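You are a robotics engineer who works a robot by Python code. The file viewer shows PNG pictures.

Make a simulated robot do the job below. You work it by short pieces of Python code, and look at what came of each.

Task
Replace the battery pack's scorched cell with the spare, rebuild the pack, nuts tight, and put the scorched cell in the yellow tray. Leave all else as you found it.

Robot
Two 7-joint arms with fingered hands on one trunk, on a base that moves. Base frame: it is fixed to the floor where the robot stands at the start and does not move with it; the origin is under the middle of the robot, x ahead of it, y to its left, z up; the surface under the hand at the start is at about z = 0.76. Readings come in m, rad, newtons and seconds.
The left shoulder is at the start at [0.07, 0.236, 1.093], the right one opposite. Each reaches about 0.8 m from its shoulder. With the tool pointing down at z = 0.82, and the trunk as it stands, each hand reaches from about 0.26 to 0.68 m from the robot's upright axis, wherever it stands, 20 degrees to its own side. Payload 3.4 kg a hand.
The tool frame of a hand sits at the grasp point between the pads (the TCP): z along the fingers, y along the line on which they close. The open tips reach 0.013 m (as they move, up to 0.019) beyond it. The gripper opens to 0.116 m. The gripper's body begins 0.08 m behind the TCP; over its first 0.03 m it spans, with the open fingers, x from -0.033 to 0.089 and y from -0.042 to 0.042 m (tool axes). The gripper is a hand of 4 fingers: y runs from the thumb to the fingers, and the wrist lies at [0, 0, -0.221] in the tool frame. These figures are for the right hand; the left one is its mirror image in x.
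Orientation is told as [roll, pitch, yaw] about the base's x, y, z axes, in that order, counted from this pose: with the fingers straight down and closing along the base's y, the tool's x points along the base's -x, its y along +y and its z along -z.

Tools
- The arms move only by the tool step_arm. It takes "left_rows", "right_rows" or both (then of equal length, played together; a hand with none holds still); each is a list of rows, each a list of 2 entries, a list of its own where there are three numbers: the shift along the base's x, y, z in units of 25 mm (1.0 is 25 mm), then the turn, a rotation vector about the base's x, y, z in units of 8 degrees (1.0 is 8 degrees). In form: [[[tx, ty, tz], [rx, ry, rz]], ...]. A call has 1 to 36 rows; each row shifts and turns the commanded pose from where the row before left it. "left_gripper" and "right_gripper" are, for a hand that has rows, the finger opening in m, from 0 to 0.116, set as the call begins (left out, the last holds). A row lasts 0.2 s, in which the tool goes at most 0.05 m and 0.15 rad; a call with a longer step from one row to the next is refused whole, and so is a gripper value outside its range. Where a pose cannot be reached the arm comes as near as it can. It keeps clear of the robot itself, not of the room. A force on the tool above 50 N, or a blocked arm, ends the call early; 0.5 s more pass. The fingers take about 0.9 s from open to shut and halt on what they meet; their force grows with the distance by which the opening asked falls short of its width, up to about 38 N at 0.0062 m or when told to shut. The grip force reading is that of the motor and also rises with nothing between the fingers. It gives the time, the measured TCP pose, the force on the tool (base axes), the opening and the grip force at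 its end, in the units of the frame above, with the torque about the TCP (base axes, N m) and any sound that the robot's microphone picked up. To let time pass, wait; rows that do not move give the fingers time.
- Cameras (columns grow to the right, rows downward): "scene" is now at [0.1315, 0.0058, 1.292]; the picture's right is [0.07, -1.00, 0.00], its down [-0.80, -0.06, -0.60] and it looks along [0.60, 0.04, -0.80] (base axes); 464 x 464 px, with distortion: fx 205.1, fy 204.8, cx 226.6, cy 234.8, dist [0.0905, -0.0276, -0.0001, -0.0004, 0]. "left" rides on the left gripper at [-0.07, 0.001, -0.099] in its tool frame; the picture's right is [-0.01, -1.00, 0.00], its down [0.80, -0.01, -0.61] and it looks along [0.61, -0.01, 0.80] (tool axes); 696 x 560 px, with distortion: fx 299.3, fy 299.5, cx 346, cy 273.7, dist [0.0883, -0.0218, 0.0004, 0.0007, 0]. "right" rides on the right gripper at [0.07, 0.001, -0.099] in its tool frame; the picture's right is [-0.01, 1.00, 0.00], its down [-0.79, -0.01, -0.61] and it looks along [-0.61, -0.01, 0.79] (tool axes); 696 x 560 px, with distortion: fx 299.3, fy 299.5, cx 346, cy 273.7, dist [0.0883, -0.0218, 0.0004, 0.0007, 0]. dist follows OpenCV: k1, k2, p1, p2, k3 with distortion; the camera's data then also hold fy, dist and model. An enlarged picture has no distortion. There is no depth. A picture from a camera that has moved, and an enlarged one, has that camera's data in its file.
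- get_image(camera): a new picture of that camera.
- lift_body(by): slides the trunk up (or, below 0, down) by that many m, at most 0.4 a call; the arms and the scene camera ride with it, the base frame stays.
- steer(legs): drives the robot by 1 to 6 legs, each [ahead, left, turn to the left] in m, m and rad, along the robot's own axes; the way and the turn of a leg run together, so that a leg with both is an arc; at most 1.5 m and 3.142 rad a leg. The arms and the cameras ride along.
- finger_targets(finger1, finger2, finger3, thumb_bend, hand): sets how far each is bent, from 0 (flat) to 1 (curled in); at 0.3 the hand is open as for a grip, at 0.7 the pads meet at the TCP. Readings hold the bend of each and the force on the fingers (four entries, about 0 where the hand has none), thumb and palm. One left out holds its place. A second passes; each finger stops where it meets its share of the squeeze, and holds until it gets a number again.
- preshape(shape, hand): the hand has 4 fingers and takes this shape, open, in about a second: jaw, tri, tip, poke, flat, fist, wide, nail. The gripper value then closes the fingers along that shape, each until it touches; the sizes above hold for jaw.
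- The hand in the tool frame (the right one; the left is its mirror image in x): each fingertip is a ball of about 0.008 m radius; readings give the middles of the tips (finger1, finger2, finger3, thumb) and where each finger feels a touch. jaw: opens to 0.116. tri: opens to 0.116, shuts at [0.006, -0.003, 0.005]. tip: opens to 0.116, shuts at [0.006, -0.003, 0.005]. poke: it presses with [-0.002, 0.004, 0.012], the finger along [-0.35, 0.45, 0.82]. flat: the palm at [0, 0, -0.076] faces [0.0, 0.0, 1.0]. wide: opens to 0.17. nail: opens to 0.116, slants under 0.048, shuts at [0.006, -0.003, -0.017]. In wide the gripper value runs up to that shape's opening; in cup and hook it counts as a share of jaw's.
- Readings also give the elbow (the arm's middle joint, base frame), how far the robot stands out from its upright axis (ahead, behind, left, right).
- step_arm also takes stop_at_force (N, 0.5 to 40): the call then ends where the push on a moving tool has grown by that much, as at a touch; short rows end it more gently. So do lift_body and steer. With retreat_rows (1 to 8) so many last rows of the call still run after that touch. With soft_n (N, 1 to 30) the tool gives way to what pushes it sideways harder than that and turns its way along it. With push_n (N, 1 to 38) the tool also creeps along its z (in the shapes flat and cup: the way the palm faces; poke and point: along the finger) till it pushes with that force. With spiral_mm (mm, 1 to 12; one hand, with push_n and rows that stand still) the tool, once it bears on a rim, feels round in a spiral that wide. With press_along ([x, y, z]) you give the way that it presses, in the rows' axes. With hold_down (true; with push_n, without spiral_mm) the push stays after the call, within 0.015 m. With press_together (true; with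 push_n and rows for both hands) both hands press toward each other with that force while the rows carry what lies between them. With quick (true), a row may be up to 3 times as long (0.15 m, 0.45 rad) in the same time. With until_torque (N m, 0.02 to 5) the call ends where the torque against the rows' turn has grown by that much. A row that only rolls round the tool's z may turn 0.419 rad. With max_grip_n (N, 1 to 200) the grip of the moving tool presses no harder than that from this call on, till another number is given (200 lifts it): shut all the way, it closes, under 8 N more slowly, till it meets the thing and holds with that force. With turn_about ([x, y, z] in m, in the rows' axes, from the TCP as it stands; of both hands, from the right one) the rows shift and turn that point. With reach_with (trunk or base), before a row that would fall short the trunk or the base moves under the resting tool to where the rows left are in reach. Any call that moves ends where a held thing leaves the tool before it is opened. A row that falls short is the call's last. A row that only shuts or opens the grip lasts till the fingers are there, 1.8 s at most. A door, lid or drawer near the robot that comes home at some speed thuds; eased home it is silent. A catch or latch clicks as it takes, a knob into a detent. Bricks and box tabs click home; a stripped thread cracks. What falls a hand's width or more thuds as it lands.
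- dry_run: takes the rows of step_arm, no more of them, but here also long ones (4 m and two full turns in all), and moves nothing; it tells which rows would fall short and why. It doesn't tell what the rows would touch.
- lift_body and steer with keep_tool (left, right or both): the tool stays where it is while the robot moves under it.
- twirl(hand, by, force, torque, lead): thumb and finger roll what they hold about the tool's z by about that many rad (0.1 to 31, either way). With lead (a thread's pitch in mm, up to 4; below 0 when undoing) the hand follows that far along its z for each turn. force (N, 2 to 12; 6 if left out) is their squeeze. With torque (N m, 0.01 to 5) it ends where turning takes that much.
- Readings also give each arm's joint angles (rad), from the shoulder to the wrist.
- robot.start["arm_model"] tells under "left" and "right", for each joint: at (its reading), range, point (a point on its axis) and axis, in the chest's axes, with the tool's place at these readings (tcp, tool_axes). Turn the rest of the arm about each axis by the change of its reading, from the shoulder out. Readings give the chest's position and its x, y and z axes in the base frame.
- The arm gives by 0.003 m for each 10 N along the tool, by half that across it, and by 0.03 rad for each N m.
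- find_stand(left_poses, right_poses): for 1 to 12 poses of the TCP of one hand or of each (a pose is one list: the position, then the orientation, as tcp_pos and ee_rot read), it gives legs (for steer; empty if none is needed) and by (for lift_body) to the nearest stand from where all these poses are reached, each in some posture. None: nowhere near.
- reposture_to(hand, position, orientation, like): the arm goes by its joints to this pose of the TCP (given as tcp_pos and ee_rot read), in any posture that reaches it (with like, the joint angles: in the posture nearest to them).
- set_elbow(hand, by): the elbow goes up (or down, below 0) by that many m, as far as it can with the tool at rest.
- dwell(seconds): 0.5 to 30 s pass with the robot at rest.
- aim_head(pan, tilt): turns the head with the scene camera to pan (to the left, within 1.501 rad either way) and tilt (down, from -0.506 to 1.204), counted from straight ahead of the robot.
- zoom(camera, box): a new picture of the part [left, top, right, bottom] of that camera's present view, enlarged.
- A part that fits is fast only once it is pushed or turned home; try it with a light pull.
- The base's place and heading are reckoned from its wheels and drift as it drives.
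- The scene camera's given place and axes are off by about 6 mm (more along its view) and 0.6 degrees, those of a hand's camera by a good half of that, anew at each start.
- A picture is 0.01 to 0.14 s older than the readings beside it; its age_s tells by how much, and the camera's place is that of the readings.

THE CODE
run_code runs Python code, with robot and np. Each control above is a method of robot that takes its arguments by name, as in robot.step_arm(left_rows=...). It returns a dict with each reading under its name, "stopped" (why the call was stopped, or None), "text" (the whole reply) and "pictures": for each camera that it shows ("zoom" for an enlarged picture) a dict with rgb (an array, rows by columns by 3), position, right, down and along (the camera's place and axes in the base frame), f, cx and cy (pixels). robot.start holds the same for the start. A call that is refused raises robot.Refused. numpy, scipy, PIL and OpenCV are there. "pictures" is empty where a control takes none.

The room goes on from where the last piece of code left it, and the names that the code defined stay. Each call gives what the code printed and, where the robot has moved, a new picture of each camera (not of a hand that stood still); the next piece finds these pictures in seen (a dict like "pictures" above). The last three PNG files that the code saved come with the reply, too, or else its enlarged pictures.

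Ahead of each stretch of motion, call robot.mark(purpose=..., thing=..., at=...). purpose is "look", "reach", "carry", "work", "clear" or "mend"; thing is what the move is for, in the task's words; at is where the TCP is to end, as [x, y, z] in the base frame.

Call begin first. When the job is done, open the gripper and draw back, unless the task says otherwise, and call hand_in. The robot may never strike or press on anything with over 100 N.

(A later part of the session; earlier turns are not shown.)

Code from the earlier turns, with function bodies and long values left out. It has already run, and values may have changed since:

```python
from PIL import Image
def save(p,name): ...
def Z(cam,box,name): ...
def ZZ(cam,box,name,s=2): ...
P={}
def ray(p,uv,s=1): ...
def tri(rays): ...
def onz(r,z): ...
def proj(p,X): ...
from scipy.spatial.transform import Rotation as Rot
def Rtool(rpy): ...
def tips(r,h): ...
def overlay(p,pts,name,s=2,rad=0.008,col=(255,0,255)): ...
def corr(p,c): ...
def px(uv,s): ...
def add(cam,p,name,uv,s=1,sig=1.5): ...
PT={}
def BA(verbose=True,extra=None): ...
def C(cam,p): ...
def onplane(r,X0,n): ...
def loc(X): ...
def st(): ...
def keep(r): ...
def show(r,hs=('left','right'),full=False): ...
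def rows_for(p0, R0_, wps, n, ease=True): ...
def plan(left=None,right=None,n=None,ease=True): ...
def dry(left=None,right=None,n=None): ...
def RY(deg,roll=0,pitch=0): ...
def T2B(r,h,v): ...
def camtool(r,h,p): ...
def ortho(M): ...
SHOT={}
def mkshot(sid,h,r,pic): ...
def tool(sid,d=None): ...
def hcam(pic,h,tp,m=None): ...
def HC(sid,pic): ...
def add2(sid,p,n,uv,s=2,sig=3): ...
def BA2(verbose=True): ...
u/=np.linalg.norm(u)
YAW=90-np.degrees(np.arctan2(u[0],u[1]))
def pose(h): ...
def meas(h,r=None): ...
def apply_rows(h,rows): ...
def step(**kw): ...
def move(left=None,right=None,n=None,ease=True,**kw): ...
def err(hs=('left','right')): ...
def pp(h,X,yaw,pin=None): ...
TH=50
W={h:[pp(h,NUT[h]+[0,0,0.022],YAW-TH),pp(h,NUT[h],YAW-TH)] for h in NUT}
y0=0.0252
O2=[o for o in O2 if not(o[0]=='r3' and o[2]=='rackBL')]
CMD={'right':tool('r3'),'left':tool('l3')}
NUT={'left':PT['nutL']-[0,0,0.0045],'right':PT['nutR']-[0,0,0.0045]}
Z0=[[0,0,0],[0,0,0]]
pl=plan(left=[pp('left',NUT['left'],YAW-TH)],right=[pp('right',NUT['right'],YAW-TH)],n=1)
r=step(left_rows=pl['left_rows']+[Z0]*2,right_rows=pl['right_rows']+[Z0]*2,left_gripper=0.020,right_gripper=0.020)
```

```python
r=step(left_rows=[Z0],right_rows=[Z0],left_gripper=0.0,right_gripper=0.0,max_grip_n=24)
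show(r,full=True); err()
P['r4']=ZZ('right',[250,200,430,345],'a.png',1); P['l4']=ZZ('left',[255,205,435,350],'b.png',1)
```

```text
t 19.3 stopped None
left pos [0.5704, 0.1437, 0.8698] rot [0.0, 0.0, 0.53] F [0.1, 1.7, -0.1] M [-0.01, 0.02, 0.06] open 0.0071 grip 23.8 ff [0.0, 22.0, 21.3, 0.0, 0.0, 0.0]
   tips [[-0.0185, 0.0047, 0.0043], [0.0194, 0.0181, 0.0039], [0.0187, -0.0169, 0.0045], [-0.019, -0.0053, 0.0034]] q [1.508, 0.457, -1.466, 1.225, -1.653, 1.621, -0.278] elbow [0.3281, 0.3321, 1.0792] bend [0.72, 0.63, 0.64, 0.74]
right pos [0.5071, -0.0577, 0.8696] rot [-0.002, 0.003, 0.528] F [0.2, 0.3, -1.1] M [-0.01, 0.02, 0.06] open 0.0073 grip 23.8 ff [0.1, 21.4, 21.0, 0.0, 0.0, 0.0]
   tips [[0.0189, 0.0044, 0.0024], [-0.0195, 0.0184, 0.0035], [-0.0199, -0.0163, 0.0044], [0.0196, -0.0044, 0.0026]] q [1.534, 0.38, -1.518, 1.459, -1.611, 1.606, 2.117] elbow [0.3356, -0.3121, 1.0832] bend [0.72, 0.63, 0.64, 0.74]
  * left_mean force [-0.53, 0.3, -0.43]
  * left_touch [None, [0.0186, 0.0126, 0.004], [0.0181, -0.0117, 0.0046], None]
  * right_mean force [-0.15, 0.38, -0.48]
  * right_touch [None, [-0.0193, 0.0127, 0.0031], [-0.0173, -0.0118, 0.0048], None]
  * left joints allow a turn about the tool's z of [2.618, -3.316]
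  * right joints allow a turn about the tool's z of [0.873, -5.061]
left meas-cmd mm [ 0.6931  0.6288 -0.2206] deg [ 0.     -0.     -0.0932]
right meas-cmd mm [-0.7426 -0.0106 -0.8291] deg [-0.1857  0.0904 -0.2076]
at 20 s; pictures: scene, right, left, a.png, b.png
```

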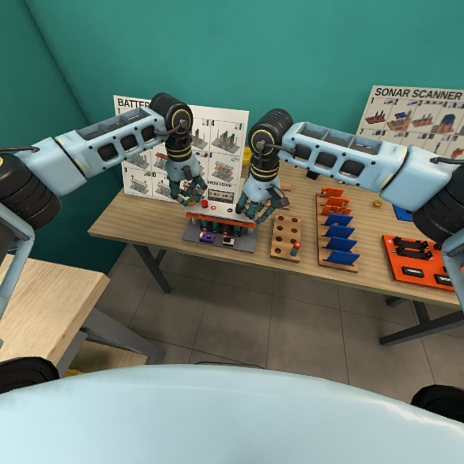

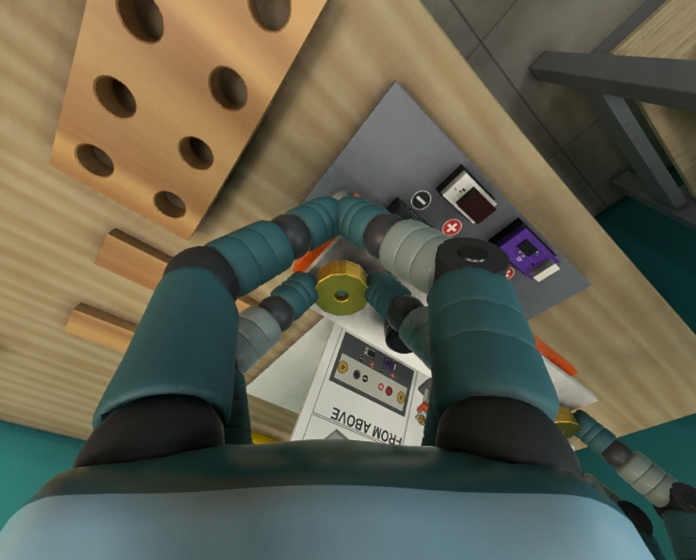

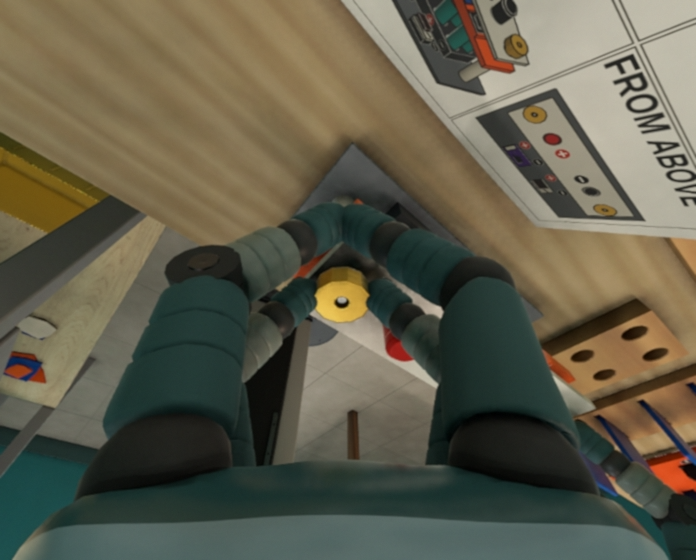

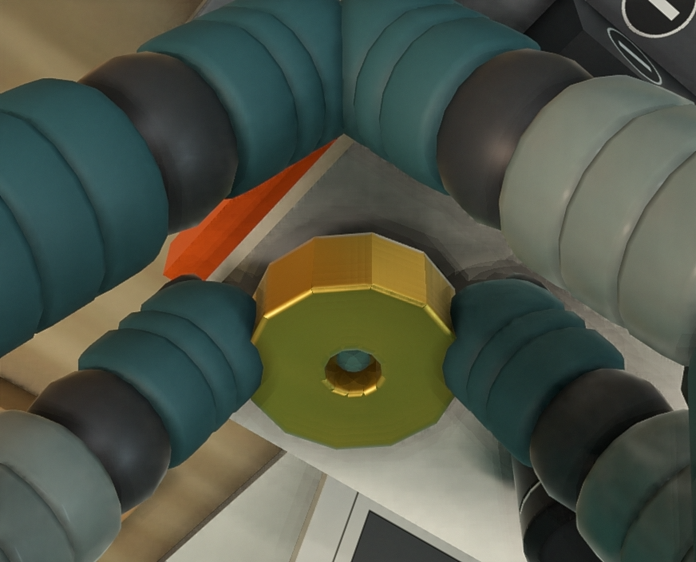

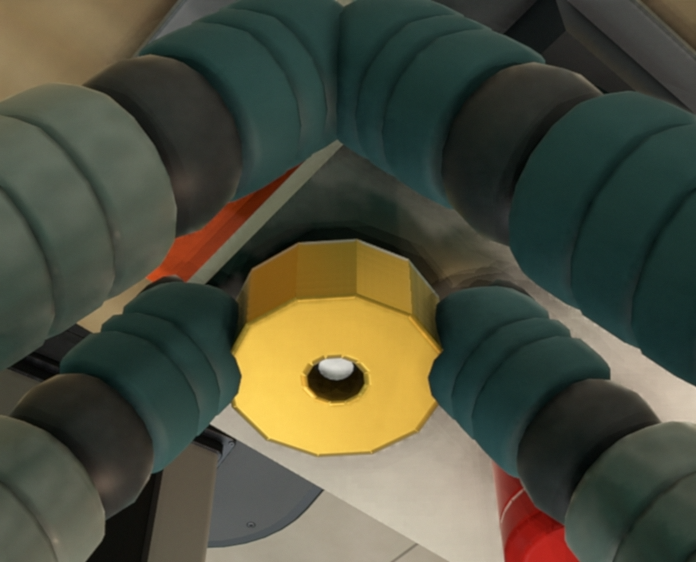

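```python
def arc(h,X0,X1,a,b,n,ease=True,pin=None):
    t=np.linspace(0,1,n+1)[1:]; s=(0.7*t+0.3*(3*t*t-2*t**3)) if ease else t
    p,R=CMD[h]; rows=[]
    for k in s:
        q,Q=pp(h,np.array(X0)*(1-k)+np.array(X1)*k,a+(b-a)*k,pin)
        rows.append([list((q-p)/0.025),list(Rot.from_matrix(Q@R.T).as_rotvec()/np.radians(8))]); p,R=q,Q
    return rows
r=step(left_rows=arc('left',NUT['left'],NUT['left'],YAW-TH,YAW-TH+30,6),right_rows=arc('right',NUT['right'],NUT['right'],YAW-TH,YAW-TH+30,6))
show(r,full=True); err()
P['r4']=ZZ('right',[250,200,430,345],'a.png',1); P['l4']=ZZ('left',[255,205,435,350],'b.png',1); ZZ('scene',[180,187,262,269],'c.png',1)
```

```text
t 23.6 stopped None
left pos [0.5638, 0.1508, 0.8692] rot [-0.004, -0.003, 1.054] F [1.8, -0.6, -0.9] M [-0.01, -0.02, -0.04] open 0.0071 grip 24.1 ff [0.0, 21.6, 23.9, 0.1, 0.0, 0.0]
   tips [[-0.0185, 0.0047, 0.0043], [0.0191, 0.0168, 0.0033], [0.0187, -0.0169, 0.0045], [-0.019, -0.0053, 0.0034]] q [1.497, 0.503, -1.452, 1.29, -1.662, 1.628, 0.264] elbow [0.3228, 0.3427, 1.0765] bend [0.72, 0.64, 0.64, 0.74]
right pos [0.5144, -0.0639, 0.8694] rot [0.003, 0.004, 1.054] F [-0.1, 1.3, -0.7] M [-0.02, 0.0, -0.04] open 0.0073 grip 24.3 ff [0.0, 22.5, 21.0, 0.0, 0.1, 0.1]
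   tips [[0.0189, 0.0044, 0.0024], [-0.0195, 0.0184, 0.0035], [-0.0199, -0.0163, 0.0044], [0.0196, -0.0044, 0.0026]] q [1.538, 0.389, -1.52, 1.435, -1.607, 1.606, 1.56] elbow [0.3326, -0.3147, 1.0828] bend [0.72, 0.63, 0.64, 0.74]
  * left_touch [None, [0.0196, 0.0128, 0.0041], [0.0186, -0.0122, 0.0043], None]
  * right_touch [None, [-0.019, 0.0136, 0.0034], [-0.0186, -0.0117, 0.0042], None]
  * left joints allow a turn about the tool's z of [3.142, -2.793]
  * right joints allow a turn about the tool's z of [1.396, -4.538]
left meas-cmd mm [ 1.1032  0.8303 -0.8206] deg [ 0.0364 -0.2842 -0.0706]
right meas-cmd mm [-0.4527  0.6878 -1.0291] deg [-0.1145  0.2626 -0.0706]
at 25 s; pictures: scene, right, left, a.png, b.png, c.png
```

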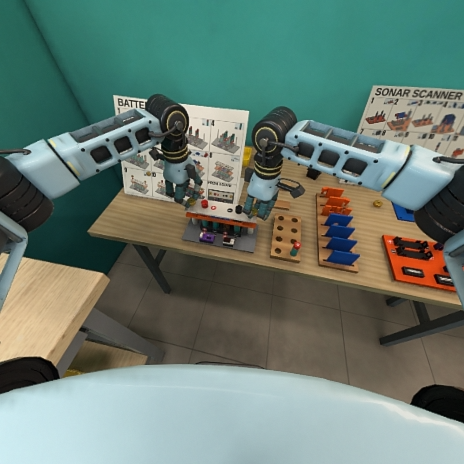

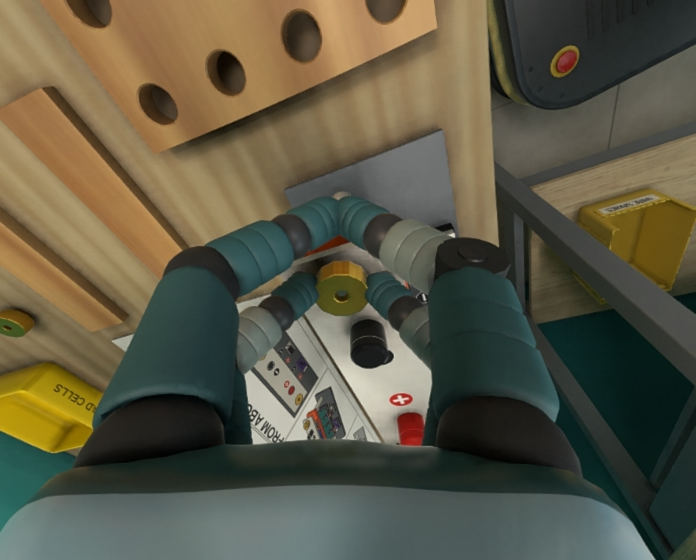

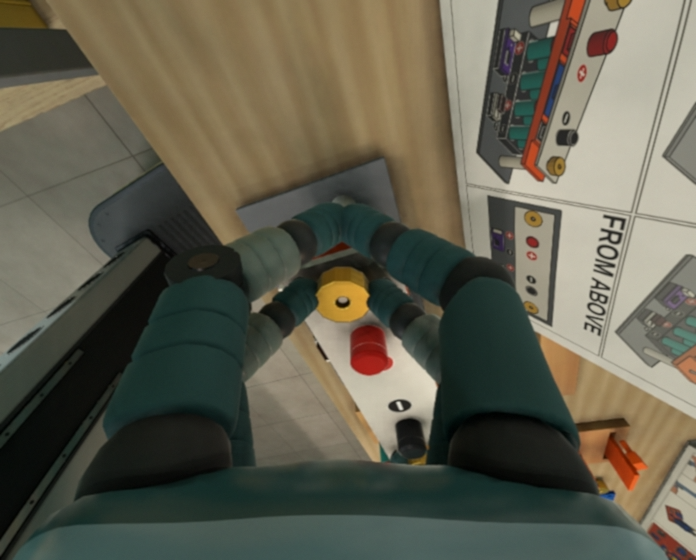

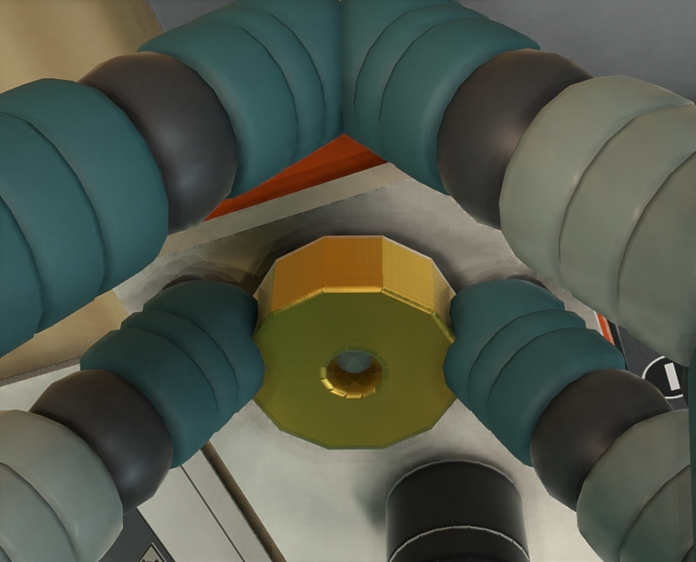

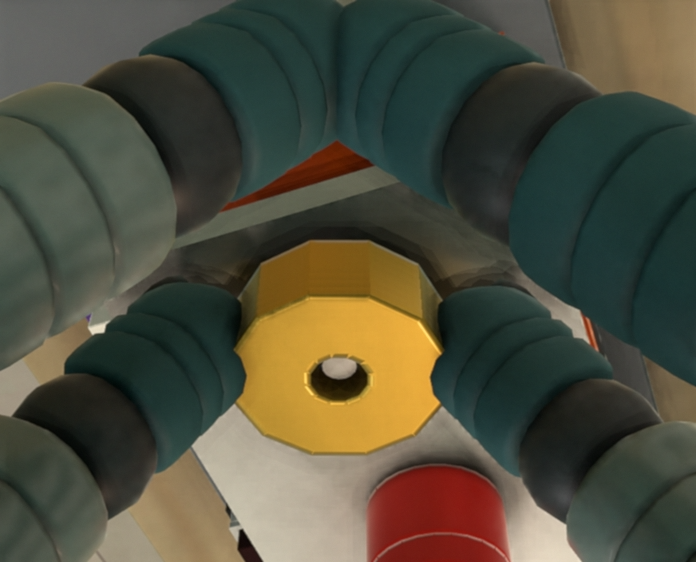

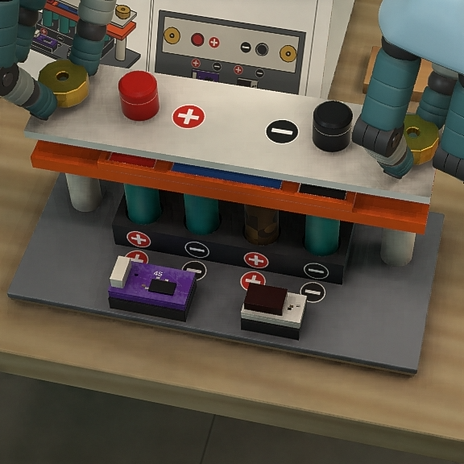

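```python
HS=('left','right')
def both(f,**kw): return step(left_rows=f('left'),right_rows=f('right'),**kw)
def brief(r,hs=HS):
    print('t',r['clock'],r['stopped'],*[f"| {h[0]} F{r[h+'_wrist_force']} M{r[h+'_moment']} ff{r[h+'_finger forces'][:4]} o{r[h+'_opening']} z{r[h+'_tcp_pos'][2]}" for h in hs])
dz=np.array([0,0,1.])
r=both(lambda h:arc(h,NUT[h],NUT[h]+dz*0.0003,YAW-TH+30,YAW+TH,10)); brief(r); err()
for h in HS: NUT[h]=NUT[h]+dz*0.0003
P['r5']=ZZ('right',[250,200,430,345],'a.png',1); P['l5']=ZZ('left',[255,205,435,350],'b.png',1)
r=both(lambda h:[Z0,Z0]+arc(h,NUT[h],NUT[h],YAW+TH,YAW-TH,14),left_gripper=0.033,right_gripper=0.033); brief(r); err()
P['r6']=robot.zoom(camera='right',box=[250,200,430,345])['pictures']['zoom']; P['l6']=robot.zoom(camera='left',box=[255,205,435,350])['pictures']['zoom']
Image.fromarray(np.vstack([np.hstack([P['r3']['rgb'],P['r6']['rgb']]),np.hstack([P['l3']['rgb'],P['l6']['rgb']])])).save('c.png')
```

```text
t 29.3 None | l F[0.4, -2.1, -2.7] M[0.03, 0.08, -0.04] ff[0.0, 22.9, 22.2, 0.0] o0.0071 z0.8704 | r F[-0.3, 3.3, 0.6] M[0.03, 0.0, -0.05] ff[0.0, 21.6, 23.6, 0.0] o0.007 z0.87
left meas-cmd mm [ 0.4002 -0.2958  0.0794] deg [0.5346 0.0795 0.0014]
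right meas-cmd mm [ 0.3503 -1.1861 -0.7291] deg [-0.031   0.1243  0.2318]
t 34.8 None | l F[-0.6, -0.1, -0.6] M[-0.04, -0.01, -0.04] ff[0.0, 0.0, 0.0, 0.0] o0.034 z0.8702 | r F[0.7, 0.7, 0.3] M[0.02, 0.0, -0.01] ff[0.1, 0.1, 0.1, 0.0] o0.0339 z0.8706
left meas-cmd mm [ 1.1931  1.0288 -0.1206] deg [-0.2086 -0.3228  0.1928]
right meas-cmd mm [-0.3426 -0.2106 -0.1291] deg [-0.1075  0.0697  0.0214]
at 35 s; pictures: scene, right, left, a.png, b.png, c.png
```

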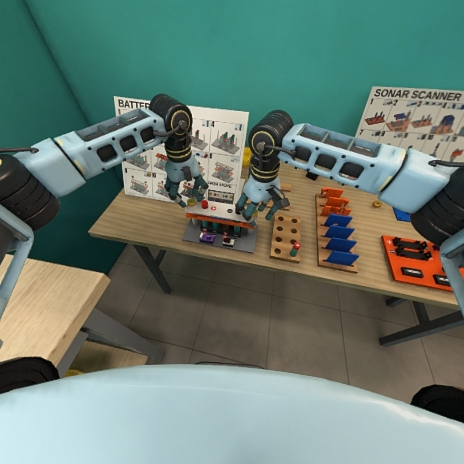

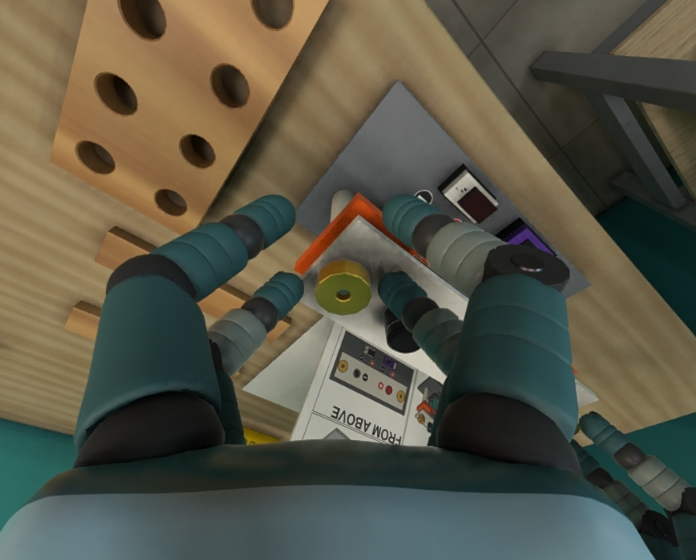

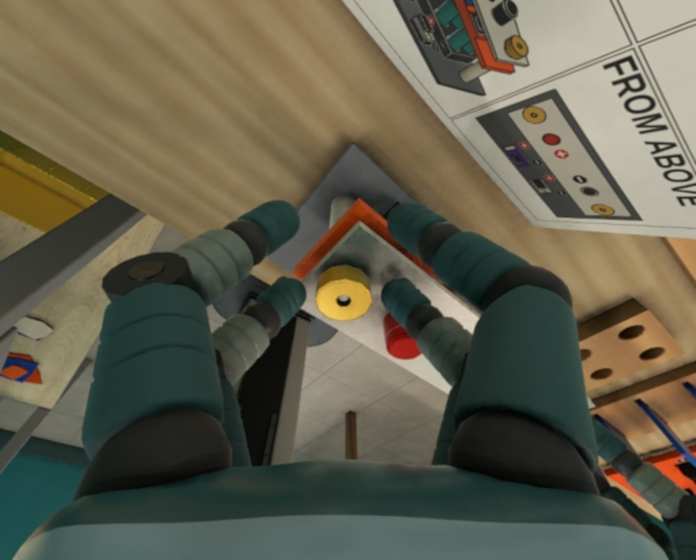

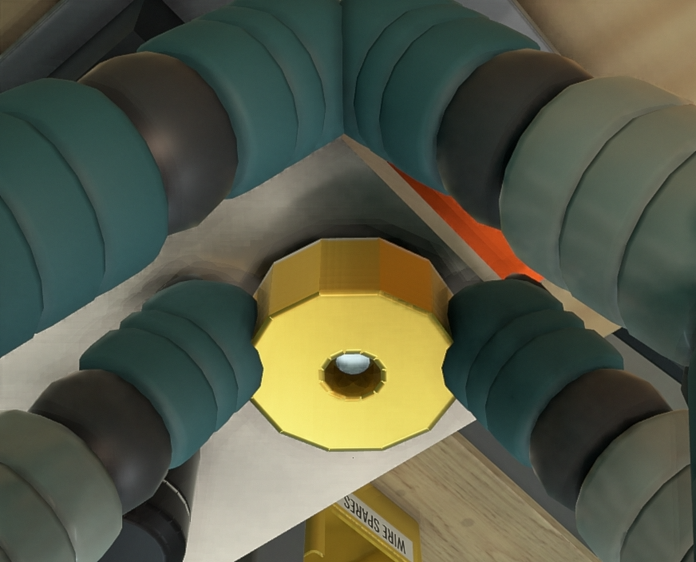

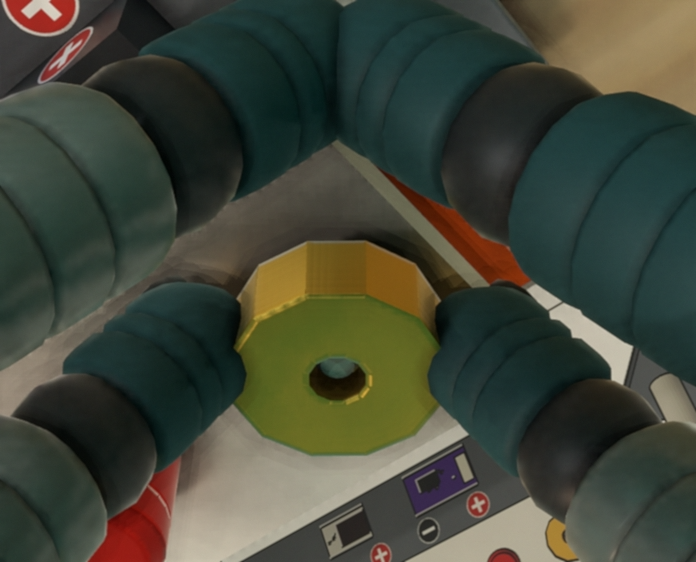

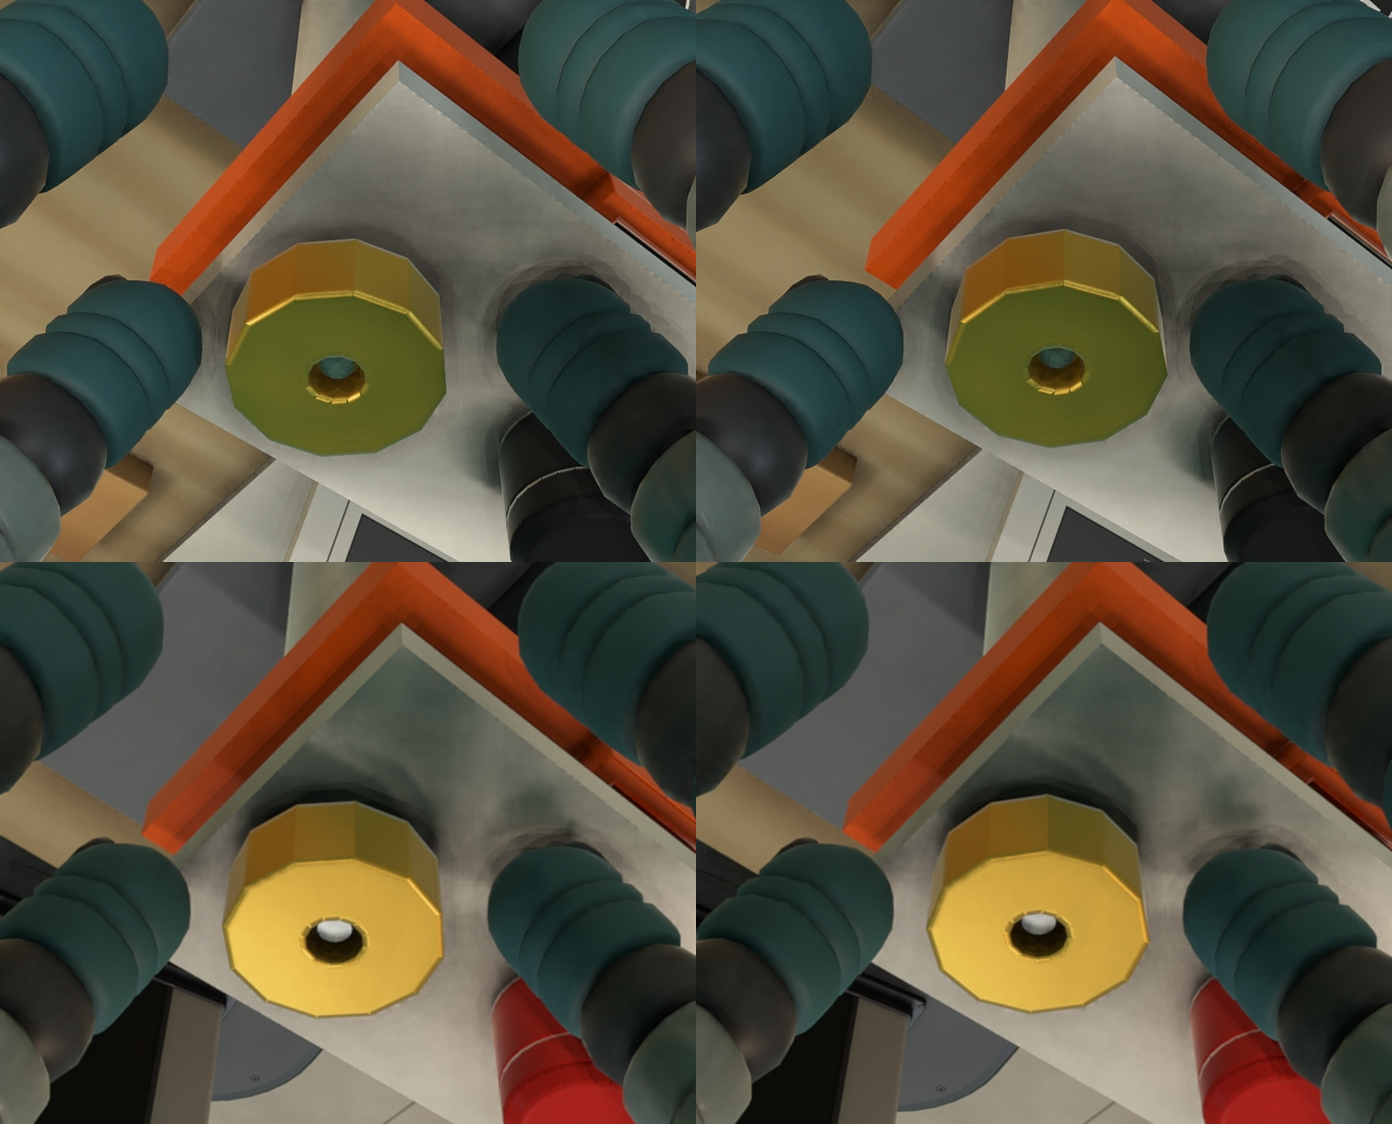

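```python
TURN={'left':95.,'right':95.}
def stroke(sign,rise,g=0.012,hs=HS,th=None,back=True,n=13,wait=2,go=0.033,quiet=False):
    th=th or TH; a,b=YAW-sign*th,YAW+sign*th
    kw={h+'_rows':[Z0]*wait+arc(h,NUT[h],NUT[h]+dz*rise,a,b,n,ease=False) for h in hs}
    r=step(**kw,**{h+'_gripper':g for h in hs})
    if not quiet: brief(r,hs)
    if r['stopped']: return r
    for h in hs: NUT[h]=NUT[h]+dz*rise; TURN[h]+=sign*2*th
    if back:
        r2=step(**{h+'_rows':[Z0]+arc(h,NUT[h],NUT[h],b,a,n,ease=False) for h in hs},**{h+'_gripper':go for h in hs})
        if r2['stopped']: brief(r2,hs); return r2
    return r
def views(tag,s=1):
    P['r'+tag]=robot.zoom(camera='right',box=[250,200,430,345])['pictures']['zoom']; P['l'+tag]=robot.zoom(camera='left',box=[255,205,435,350])['pictures']['zoom']
    Image.fromarray(np.hstack([P['r'+tag]['rgb'],P['l'+tag]['rgb']])).save('a.png')
r=stroke(+1,0.0003)
if not r['stopped'] and min(r['left_finger forces'][1:3]+r['right_finger forces'][1:3])>2:
    for i in range(2):
        r=stroke(+1,0.0003)
        if r['stopped']: break
print(st()['clock'],TURN); err(); views('7'); P['s7']=ZZ('scene',[180,187,262,269],'b.png',2)
```

```text
t 43.2 None | l F[-1.5, -3.1, 0.9] M[-0.01, -0.01, -0.1] ff[0.1, 23.2, 20.4, 0.0] o0.0157 z0.8703 | r F[0.3, 4.9, -0.9] M[-0.01, -0.03, -0.1] ff[0.0, 20.0, 23.8, 0.1] o0.0169 z0.8707
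t 56.5 None | l F[0.0, -2.4, -0.6] M[-0.03, -0.02, -0.03] ff[0.0, 17.1, 15.0, 0.0] o0.0148 z0.8717 | r F[2.7, 0.2, 0.2] M[0.01, 0.01, -0.06] ff[0.1, 21.3, 23.9, 0.0] o0.0164 z0.8711
t 69.3 None | l F[0.1, -2.6, -3.4] M[0.0, 0.02, -0.06] ff[0.0, 22.6, 21.1, 0.0] o0.0168 z0.8708 | r F[-0.2, 3.4, -0.8] M[-0.03, -0.02, -0.08] ff[0.1, 14.1, 16.3, 0.1] o0.0144 z0.8684
73.3 {'left': 395.0, 'right': 395.0}
left meas-cmd mm [-0.5069  1.4288 -0.1206] deg [ 0.     -0.      0.2506]
right meas-cmd mm [ 1.1574 -0.6106 -0.1291] deg [-0.1686 -0.1654 -0.0933]
at 73 s; pictures: scene, a.png, b.png
```

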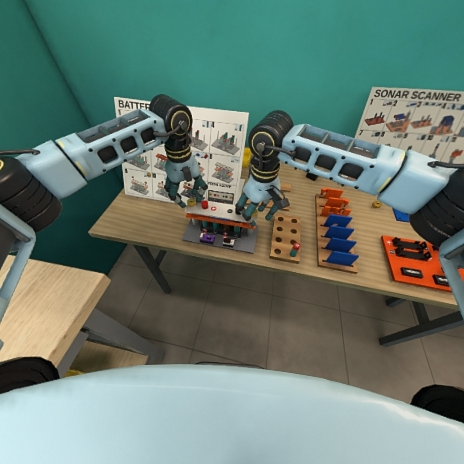

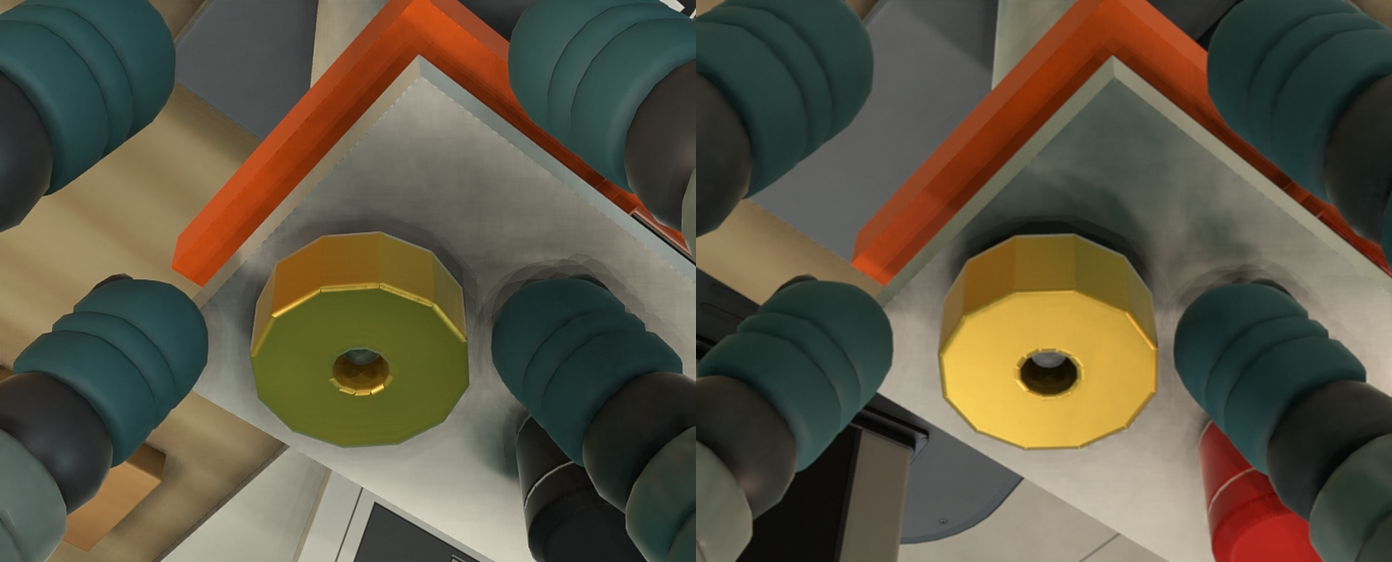

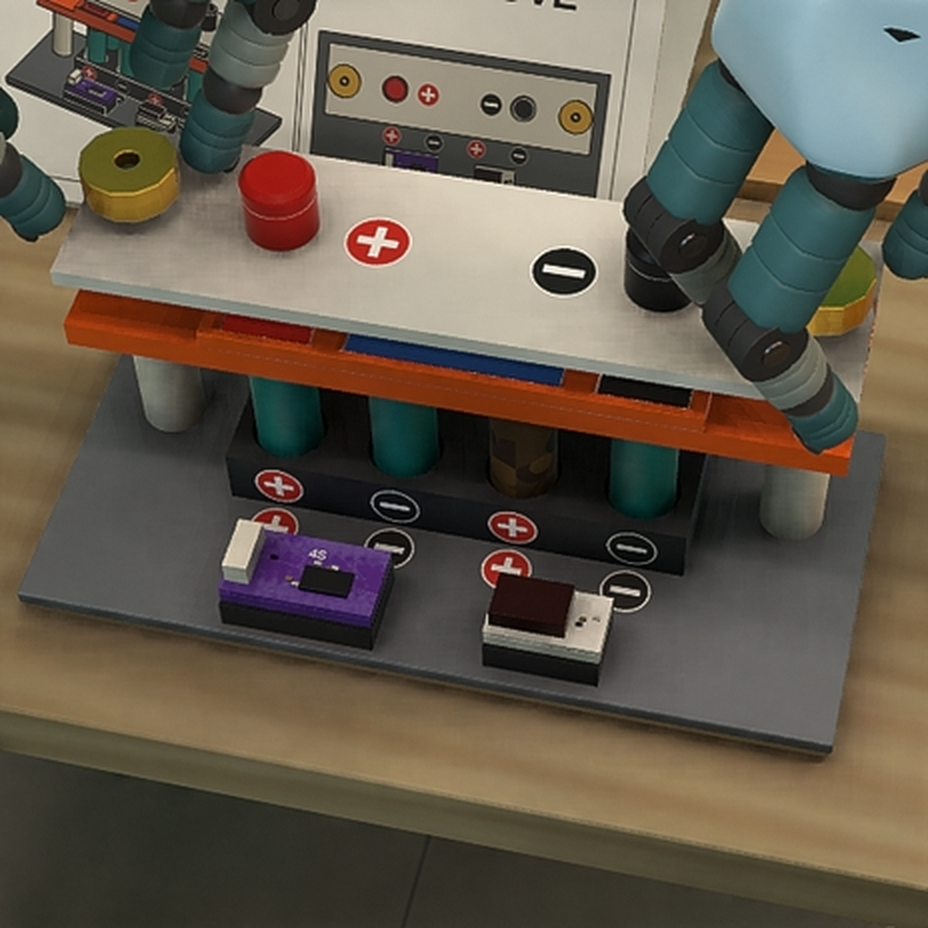

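```python
t0=st()['clock']
r=keep(robot.twirl(hand='right',by=-0.15,force=4)); show(r,['right'],True); err(['right']); print(r['text'][-400:])
views('8')
```

```text
t 78.5 stopped the jaws are shut, and hold nothing
right pos [0.5089, -0.058, 0.8714] rot [-0.003, -0.004, 0.532] F [-0.9, 0.7, -0.1] M [0.01, 0.02, 0.01] open 0.0038 grip 3.7 ff [0.0, 4.4, 3.6, 0.0, 0.1, 0.0]
   tips [[0.019, 0.0061, 0.0053], [-0.0192, 0.0205, 0.0051], [-0.0197, -0.0184, 0.0042], [0.0189, -0.0057, 0.0053]] q [1.506, 0.382, -1.491, 1.461, -1.642, 1.618, 2.112] elbow [0.3336, -0.3119, 1.0796] bend [0.71, 0.62, 0.63, 0.7]
  * left_mean force [-0.19, 0.26, -0.06]
  * right_mean force [-0.61, 0.85, -0.4]
  * right_touch [None, [-0.0189, 0.0139, 0.0046], [-0.0182, -0.0116, 0.0037], None]
  * fingers rolled 0.0
  * strokes 0
right meas-cmd mm [ 1.0574 -0.3106 -0.2291] deg [-0.0319 -0.2847  0.021 ]
 2.112]
right_elbow: [0.3336, -0.3119, 1.0796]
trunk travel left (down, up): [-0.601, 0.339]
robot x, y, heading: [0.0006, -0.0, -0.0]
stands out: [0.657, 0.263, 0.403, 0.377]
chest position: [0.0036, 0.0008, 1.095]
chest axes: [[1.0, 0.0, -0.0035], [0.0, 1.0, -0.0004], [0.0035, 0.0004, 1.0]]
head pan, tilt: [0.068, 0.925]
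fingers rolled: 0.0
strokes: 0
stopped: the jaws are shut, and hold nothing
at 79 s; pictures: scene, right, a.png
```

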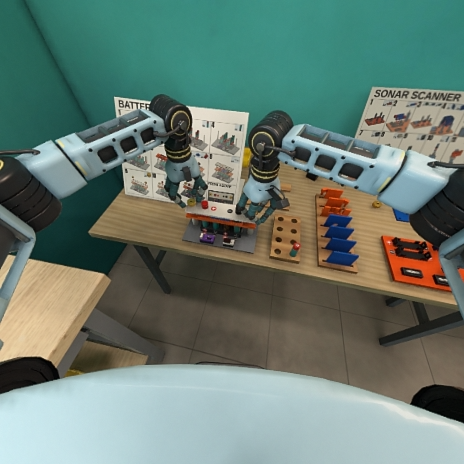

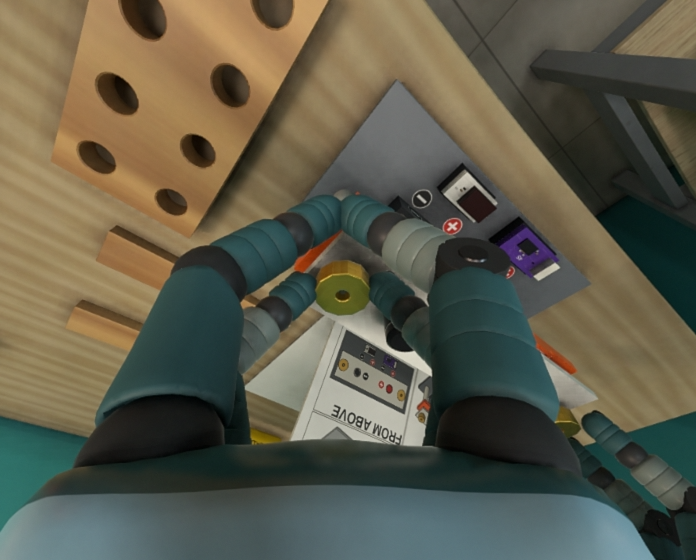

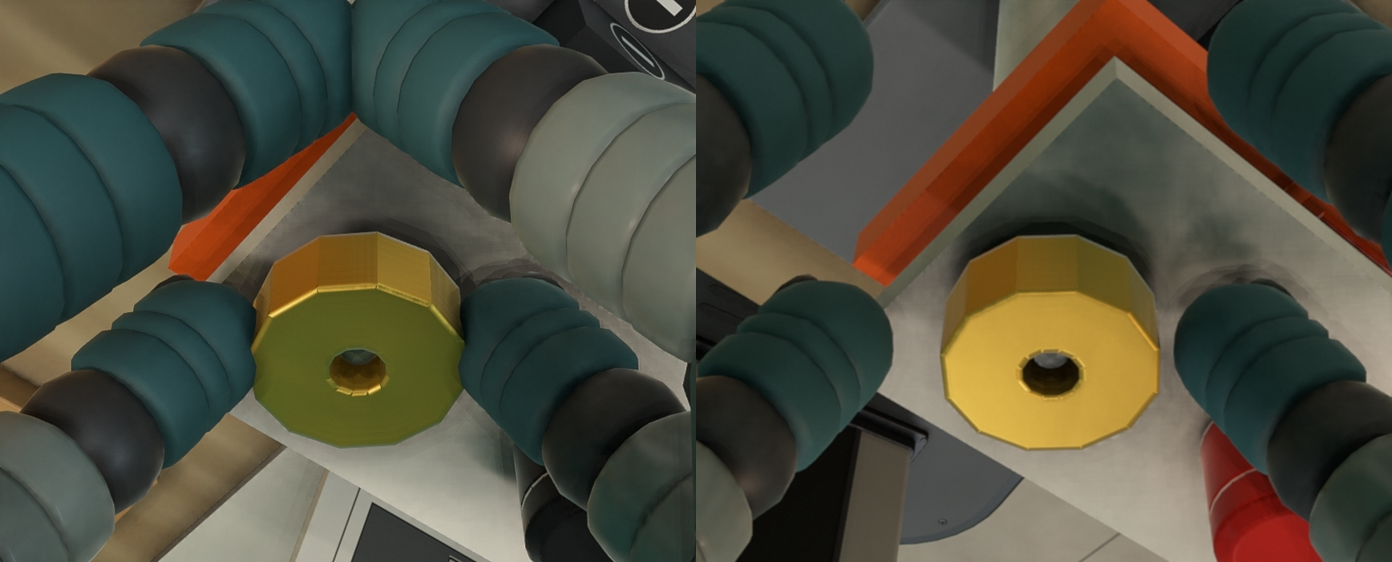

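```python
NUT['left']=NUT['left']-u*0.0012; NUT['right']=NUT['right']+u*0.0009
t0=st()['clock']
kw={h+'_rows':[Z0]*1+arc(h,NUT[h],NUT[h]+dz*0.00022,YAW-TH,YAW+TH,13,ease=False) for h in HS}
r=step(**kw,left_gripper=0.019,right_gripper=0.019,max_grip_n=200); brief(r); print(r['clock']-t0, r['left_fingertips'],r['right_fingertips'])
for h in HS: NUT[h]=NUT[h]+dz*0.00022; TURN[h]+=100
views('9')
```

```text
t 82.6 None | l F[3.5, -1.1, -0.4] M[0.03, -0.05, 0.02] ff[0.0, 4.1, 5.6, 0.0] o0.0189 z0.8704 | r F[-2.3, 0.3, -1.3] M[0.02, -0.03, 0.02] ff[0.1, 5.7, 4.9, 0.0] o0.02 z0.8704
4.099999999999994 [[-0.0186, 0.0171, 0.0046], [0.0182, 0.0189, 0.0051], [0.0185, -0.0196, 0.0052], [-0.0185, -0.0163, 0.0051]] [[0.0191, 0.0183, 0.0042], [-0.0199, 0.0182, 0.0046], [-0.0186, -0.0187, 0.0046], [0.0191, -0.0167, 0.0046]]
at 83 s; pictures: scene, right, left, a.png
```

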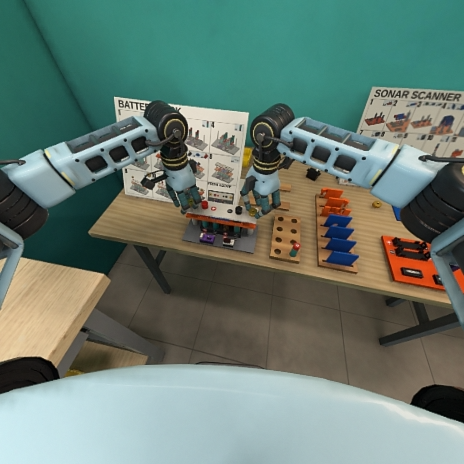

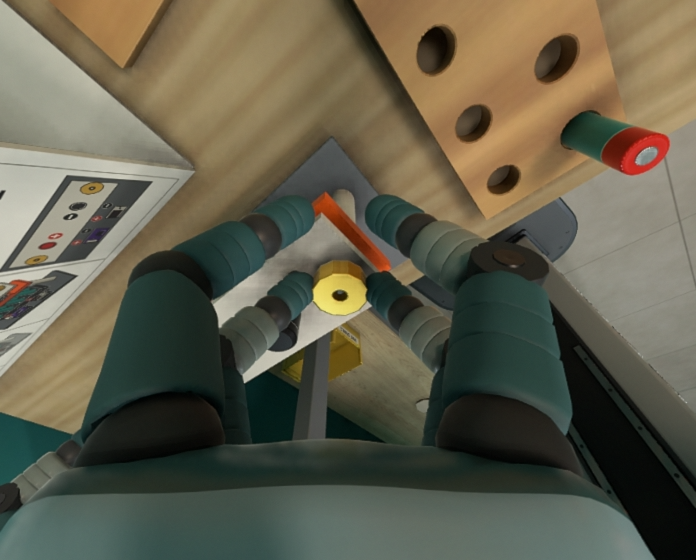

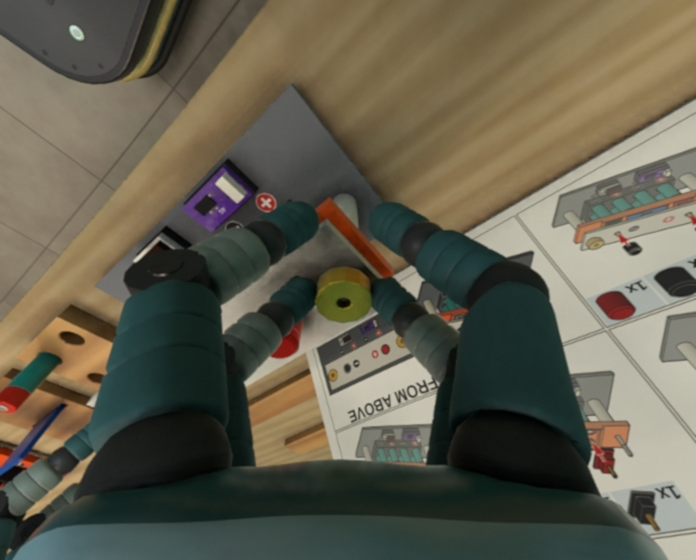

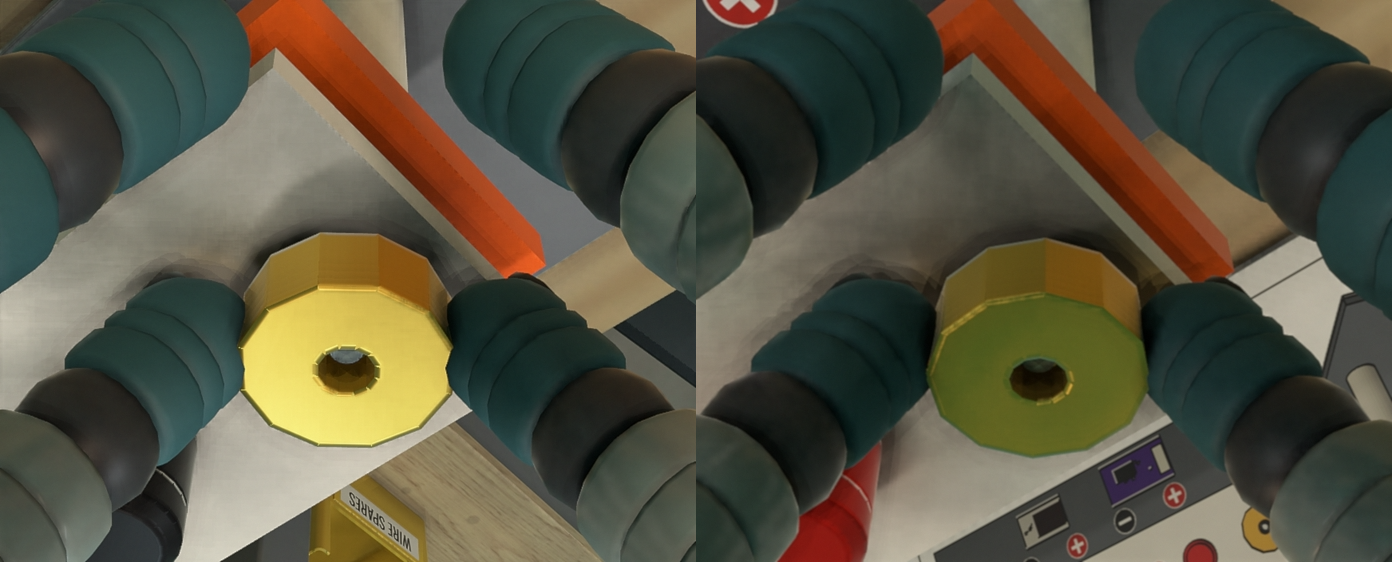

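```python
def th_max(zc,gap=0.033,margin=0.0025):
    a=np.radians(np.arange(0,360,5)); rim=np.c_[0.041+0.010*np.cos(a),0.010*np.sin(a),np.full(len(a),0.872)]
    for th in range(45,90):
        d=np.radians(90-th); e=np.array([np.cos(d),np.sin(d),0]); p0=e*(gap/2+0.008)+[0,0,zc]; ax=e*np.sin(np.radians(42))+[0,0,np.cos(np.radians(42))]
        t=np.clip((rim-p0)@ax,0,0.03); dist=np.linalg.norm(rim-p0-t[:,None]*ax,axis=1)-(0.008+0.002*np.clip(t/0.015,0,1))
        if dist.min()<margin: return th-1
    return 90
print([(round(z,3),th_max(z)) for z in np.arange(0.865,0.879,0.002)])
ANG={'left':TH,'right':TH}
def swing(to,hs=HS,g=None,rise=0.,wait=1,hold=0,**kw):
    n=int(np.ceil(max(abs(to-ANG[h]) for h in hs)/8.45))
    rows={h+'_rows':[Z0]*wait+arc(h,NUT[h],NUT[h]+dz*rise,YAW+ANG[h],YAW+to,n,ease=False)+[Z0]*hold for h in hs}
    if g is not None: rows.update({h+'_gripper':g for h in hs})
    r=step(**rows,**kw)
    for h in hs:
        if not r['stopped']: ANG[h]=to; NUT[h]=NUT[h]+dz*rise
    return r
def undo(k,th,hs=HS,pitch=0.0008):
    for i in range(k):
        r=swing(-th,hs,g=0.033)
        if r['stopped'] or max(max(r[h+'_finger forces']) for h in hs)>1.0: print('return'); brief(r,hs); return False
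        r=swing(th,hs,g=0.019,rise=pitch*(2*th-10)/360,wait=2); brief(r,hs)
        if r['stopped']: return False
        for h in hs: TURN[h]+=2*th-5
    return True
TH=min(th_max(NUT['left'][2]),59); print(TH)
undo(5,TH); print(TURN,NUT); views('10'); P['s10']=ZZ('scene',[180,187,262,269],'b.png',2)
```

```text
[(np.float64(0.865), 57), (np.float64(0.867), 58), (np.float64(0.869), 60), (np.float64(0.871), 61), (np.float64(0.873), 64), (np.float64(0.875), 67), (np.float64(0.877), 71), (np.float64(0.879), 77)]
58
t 90.9 None | l F[1.4, -1.4, 0.2] M[0.04, 0.01, -0.01] ff[0.0, 4.9, 5.3, 0.0] o0.0187 z0.8703 | r F[-0.3, -1.3, -0.8] M[0.02, -0.05, -0.01] ff[0.1, 5.1, 4.8, 0.0] o0.0206 z0.8716
t 99.5 None | l F[1.8, -1.2, -0.5] M[-0.01, 0.01, -0.02] ff[0.0, 4.2, 5.1, 0.0] o0.0194 z0.871 | r F[-1.6, 0.0, -0.2] M[0.04, 0.0, -0.02] ff[0.1, 5.5, 4.5, 0.0] o0.0186 z0.8713
t 107.8 None | l F[1.5, -1.0, -0.6] M[0.02, 0.01, 0.0] ff[0.0, 5.4, 5.8, 0.1] o0.0195 z0.8701 | r F[-2.9, 0.2, -0.7] M[0.02, -0.01, -0.03] ff[0.0, 5.9, 4.5, 0.0] o0.0187 z0.8716
t 116.5 None | l F[2.2, 0.5, -0.6] M[0.0, 0.0, 0.0] ff[0.0, 4.5, 5.4, 0.0] o0.0191 z0.8702 | r F[-0.2, 1.2, -0.4] M[-0.02, 0.01, -0.03] ff[0.0, 4.9, 5.0, 0.1] o0.0197 z0.8712
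t 124.8 None | l F[0.6, -0.1, -0.2] M[-0.02, 0.02, -0.01] ff[0.0, 5.3, 5.7, 0.0] o0.0193 z0.8719 | r F[0.3, 0.1, -0.7] M[0.01, -0.03, -0.05] ff[0.0, 5.0, 5.1, 0.0] o0.0199 z0.8711
{'left': 1050.0, 'right': 1050.0} {'left': array([0.5533, 0.1323, 0.8676]), 'right': array([ 0.5234, -0.0472,  0.8675])}
at 125 s; pictures: scene, right, left, a.png, b.png
```

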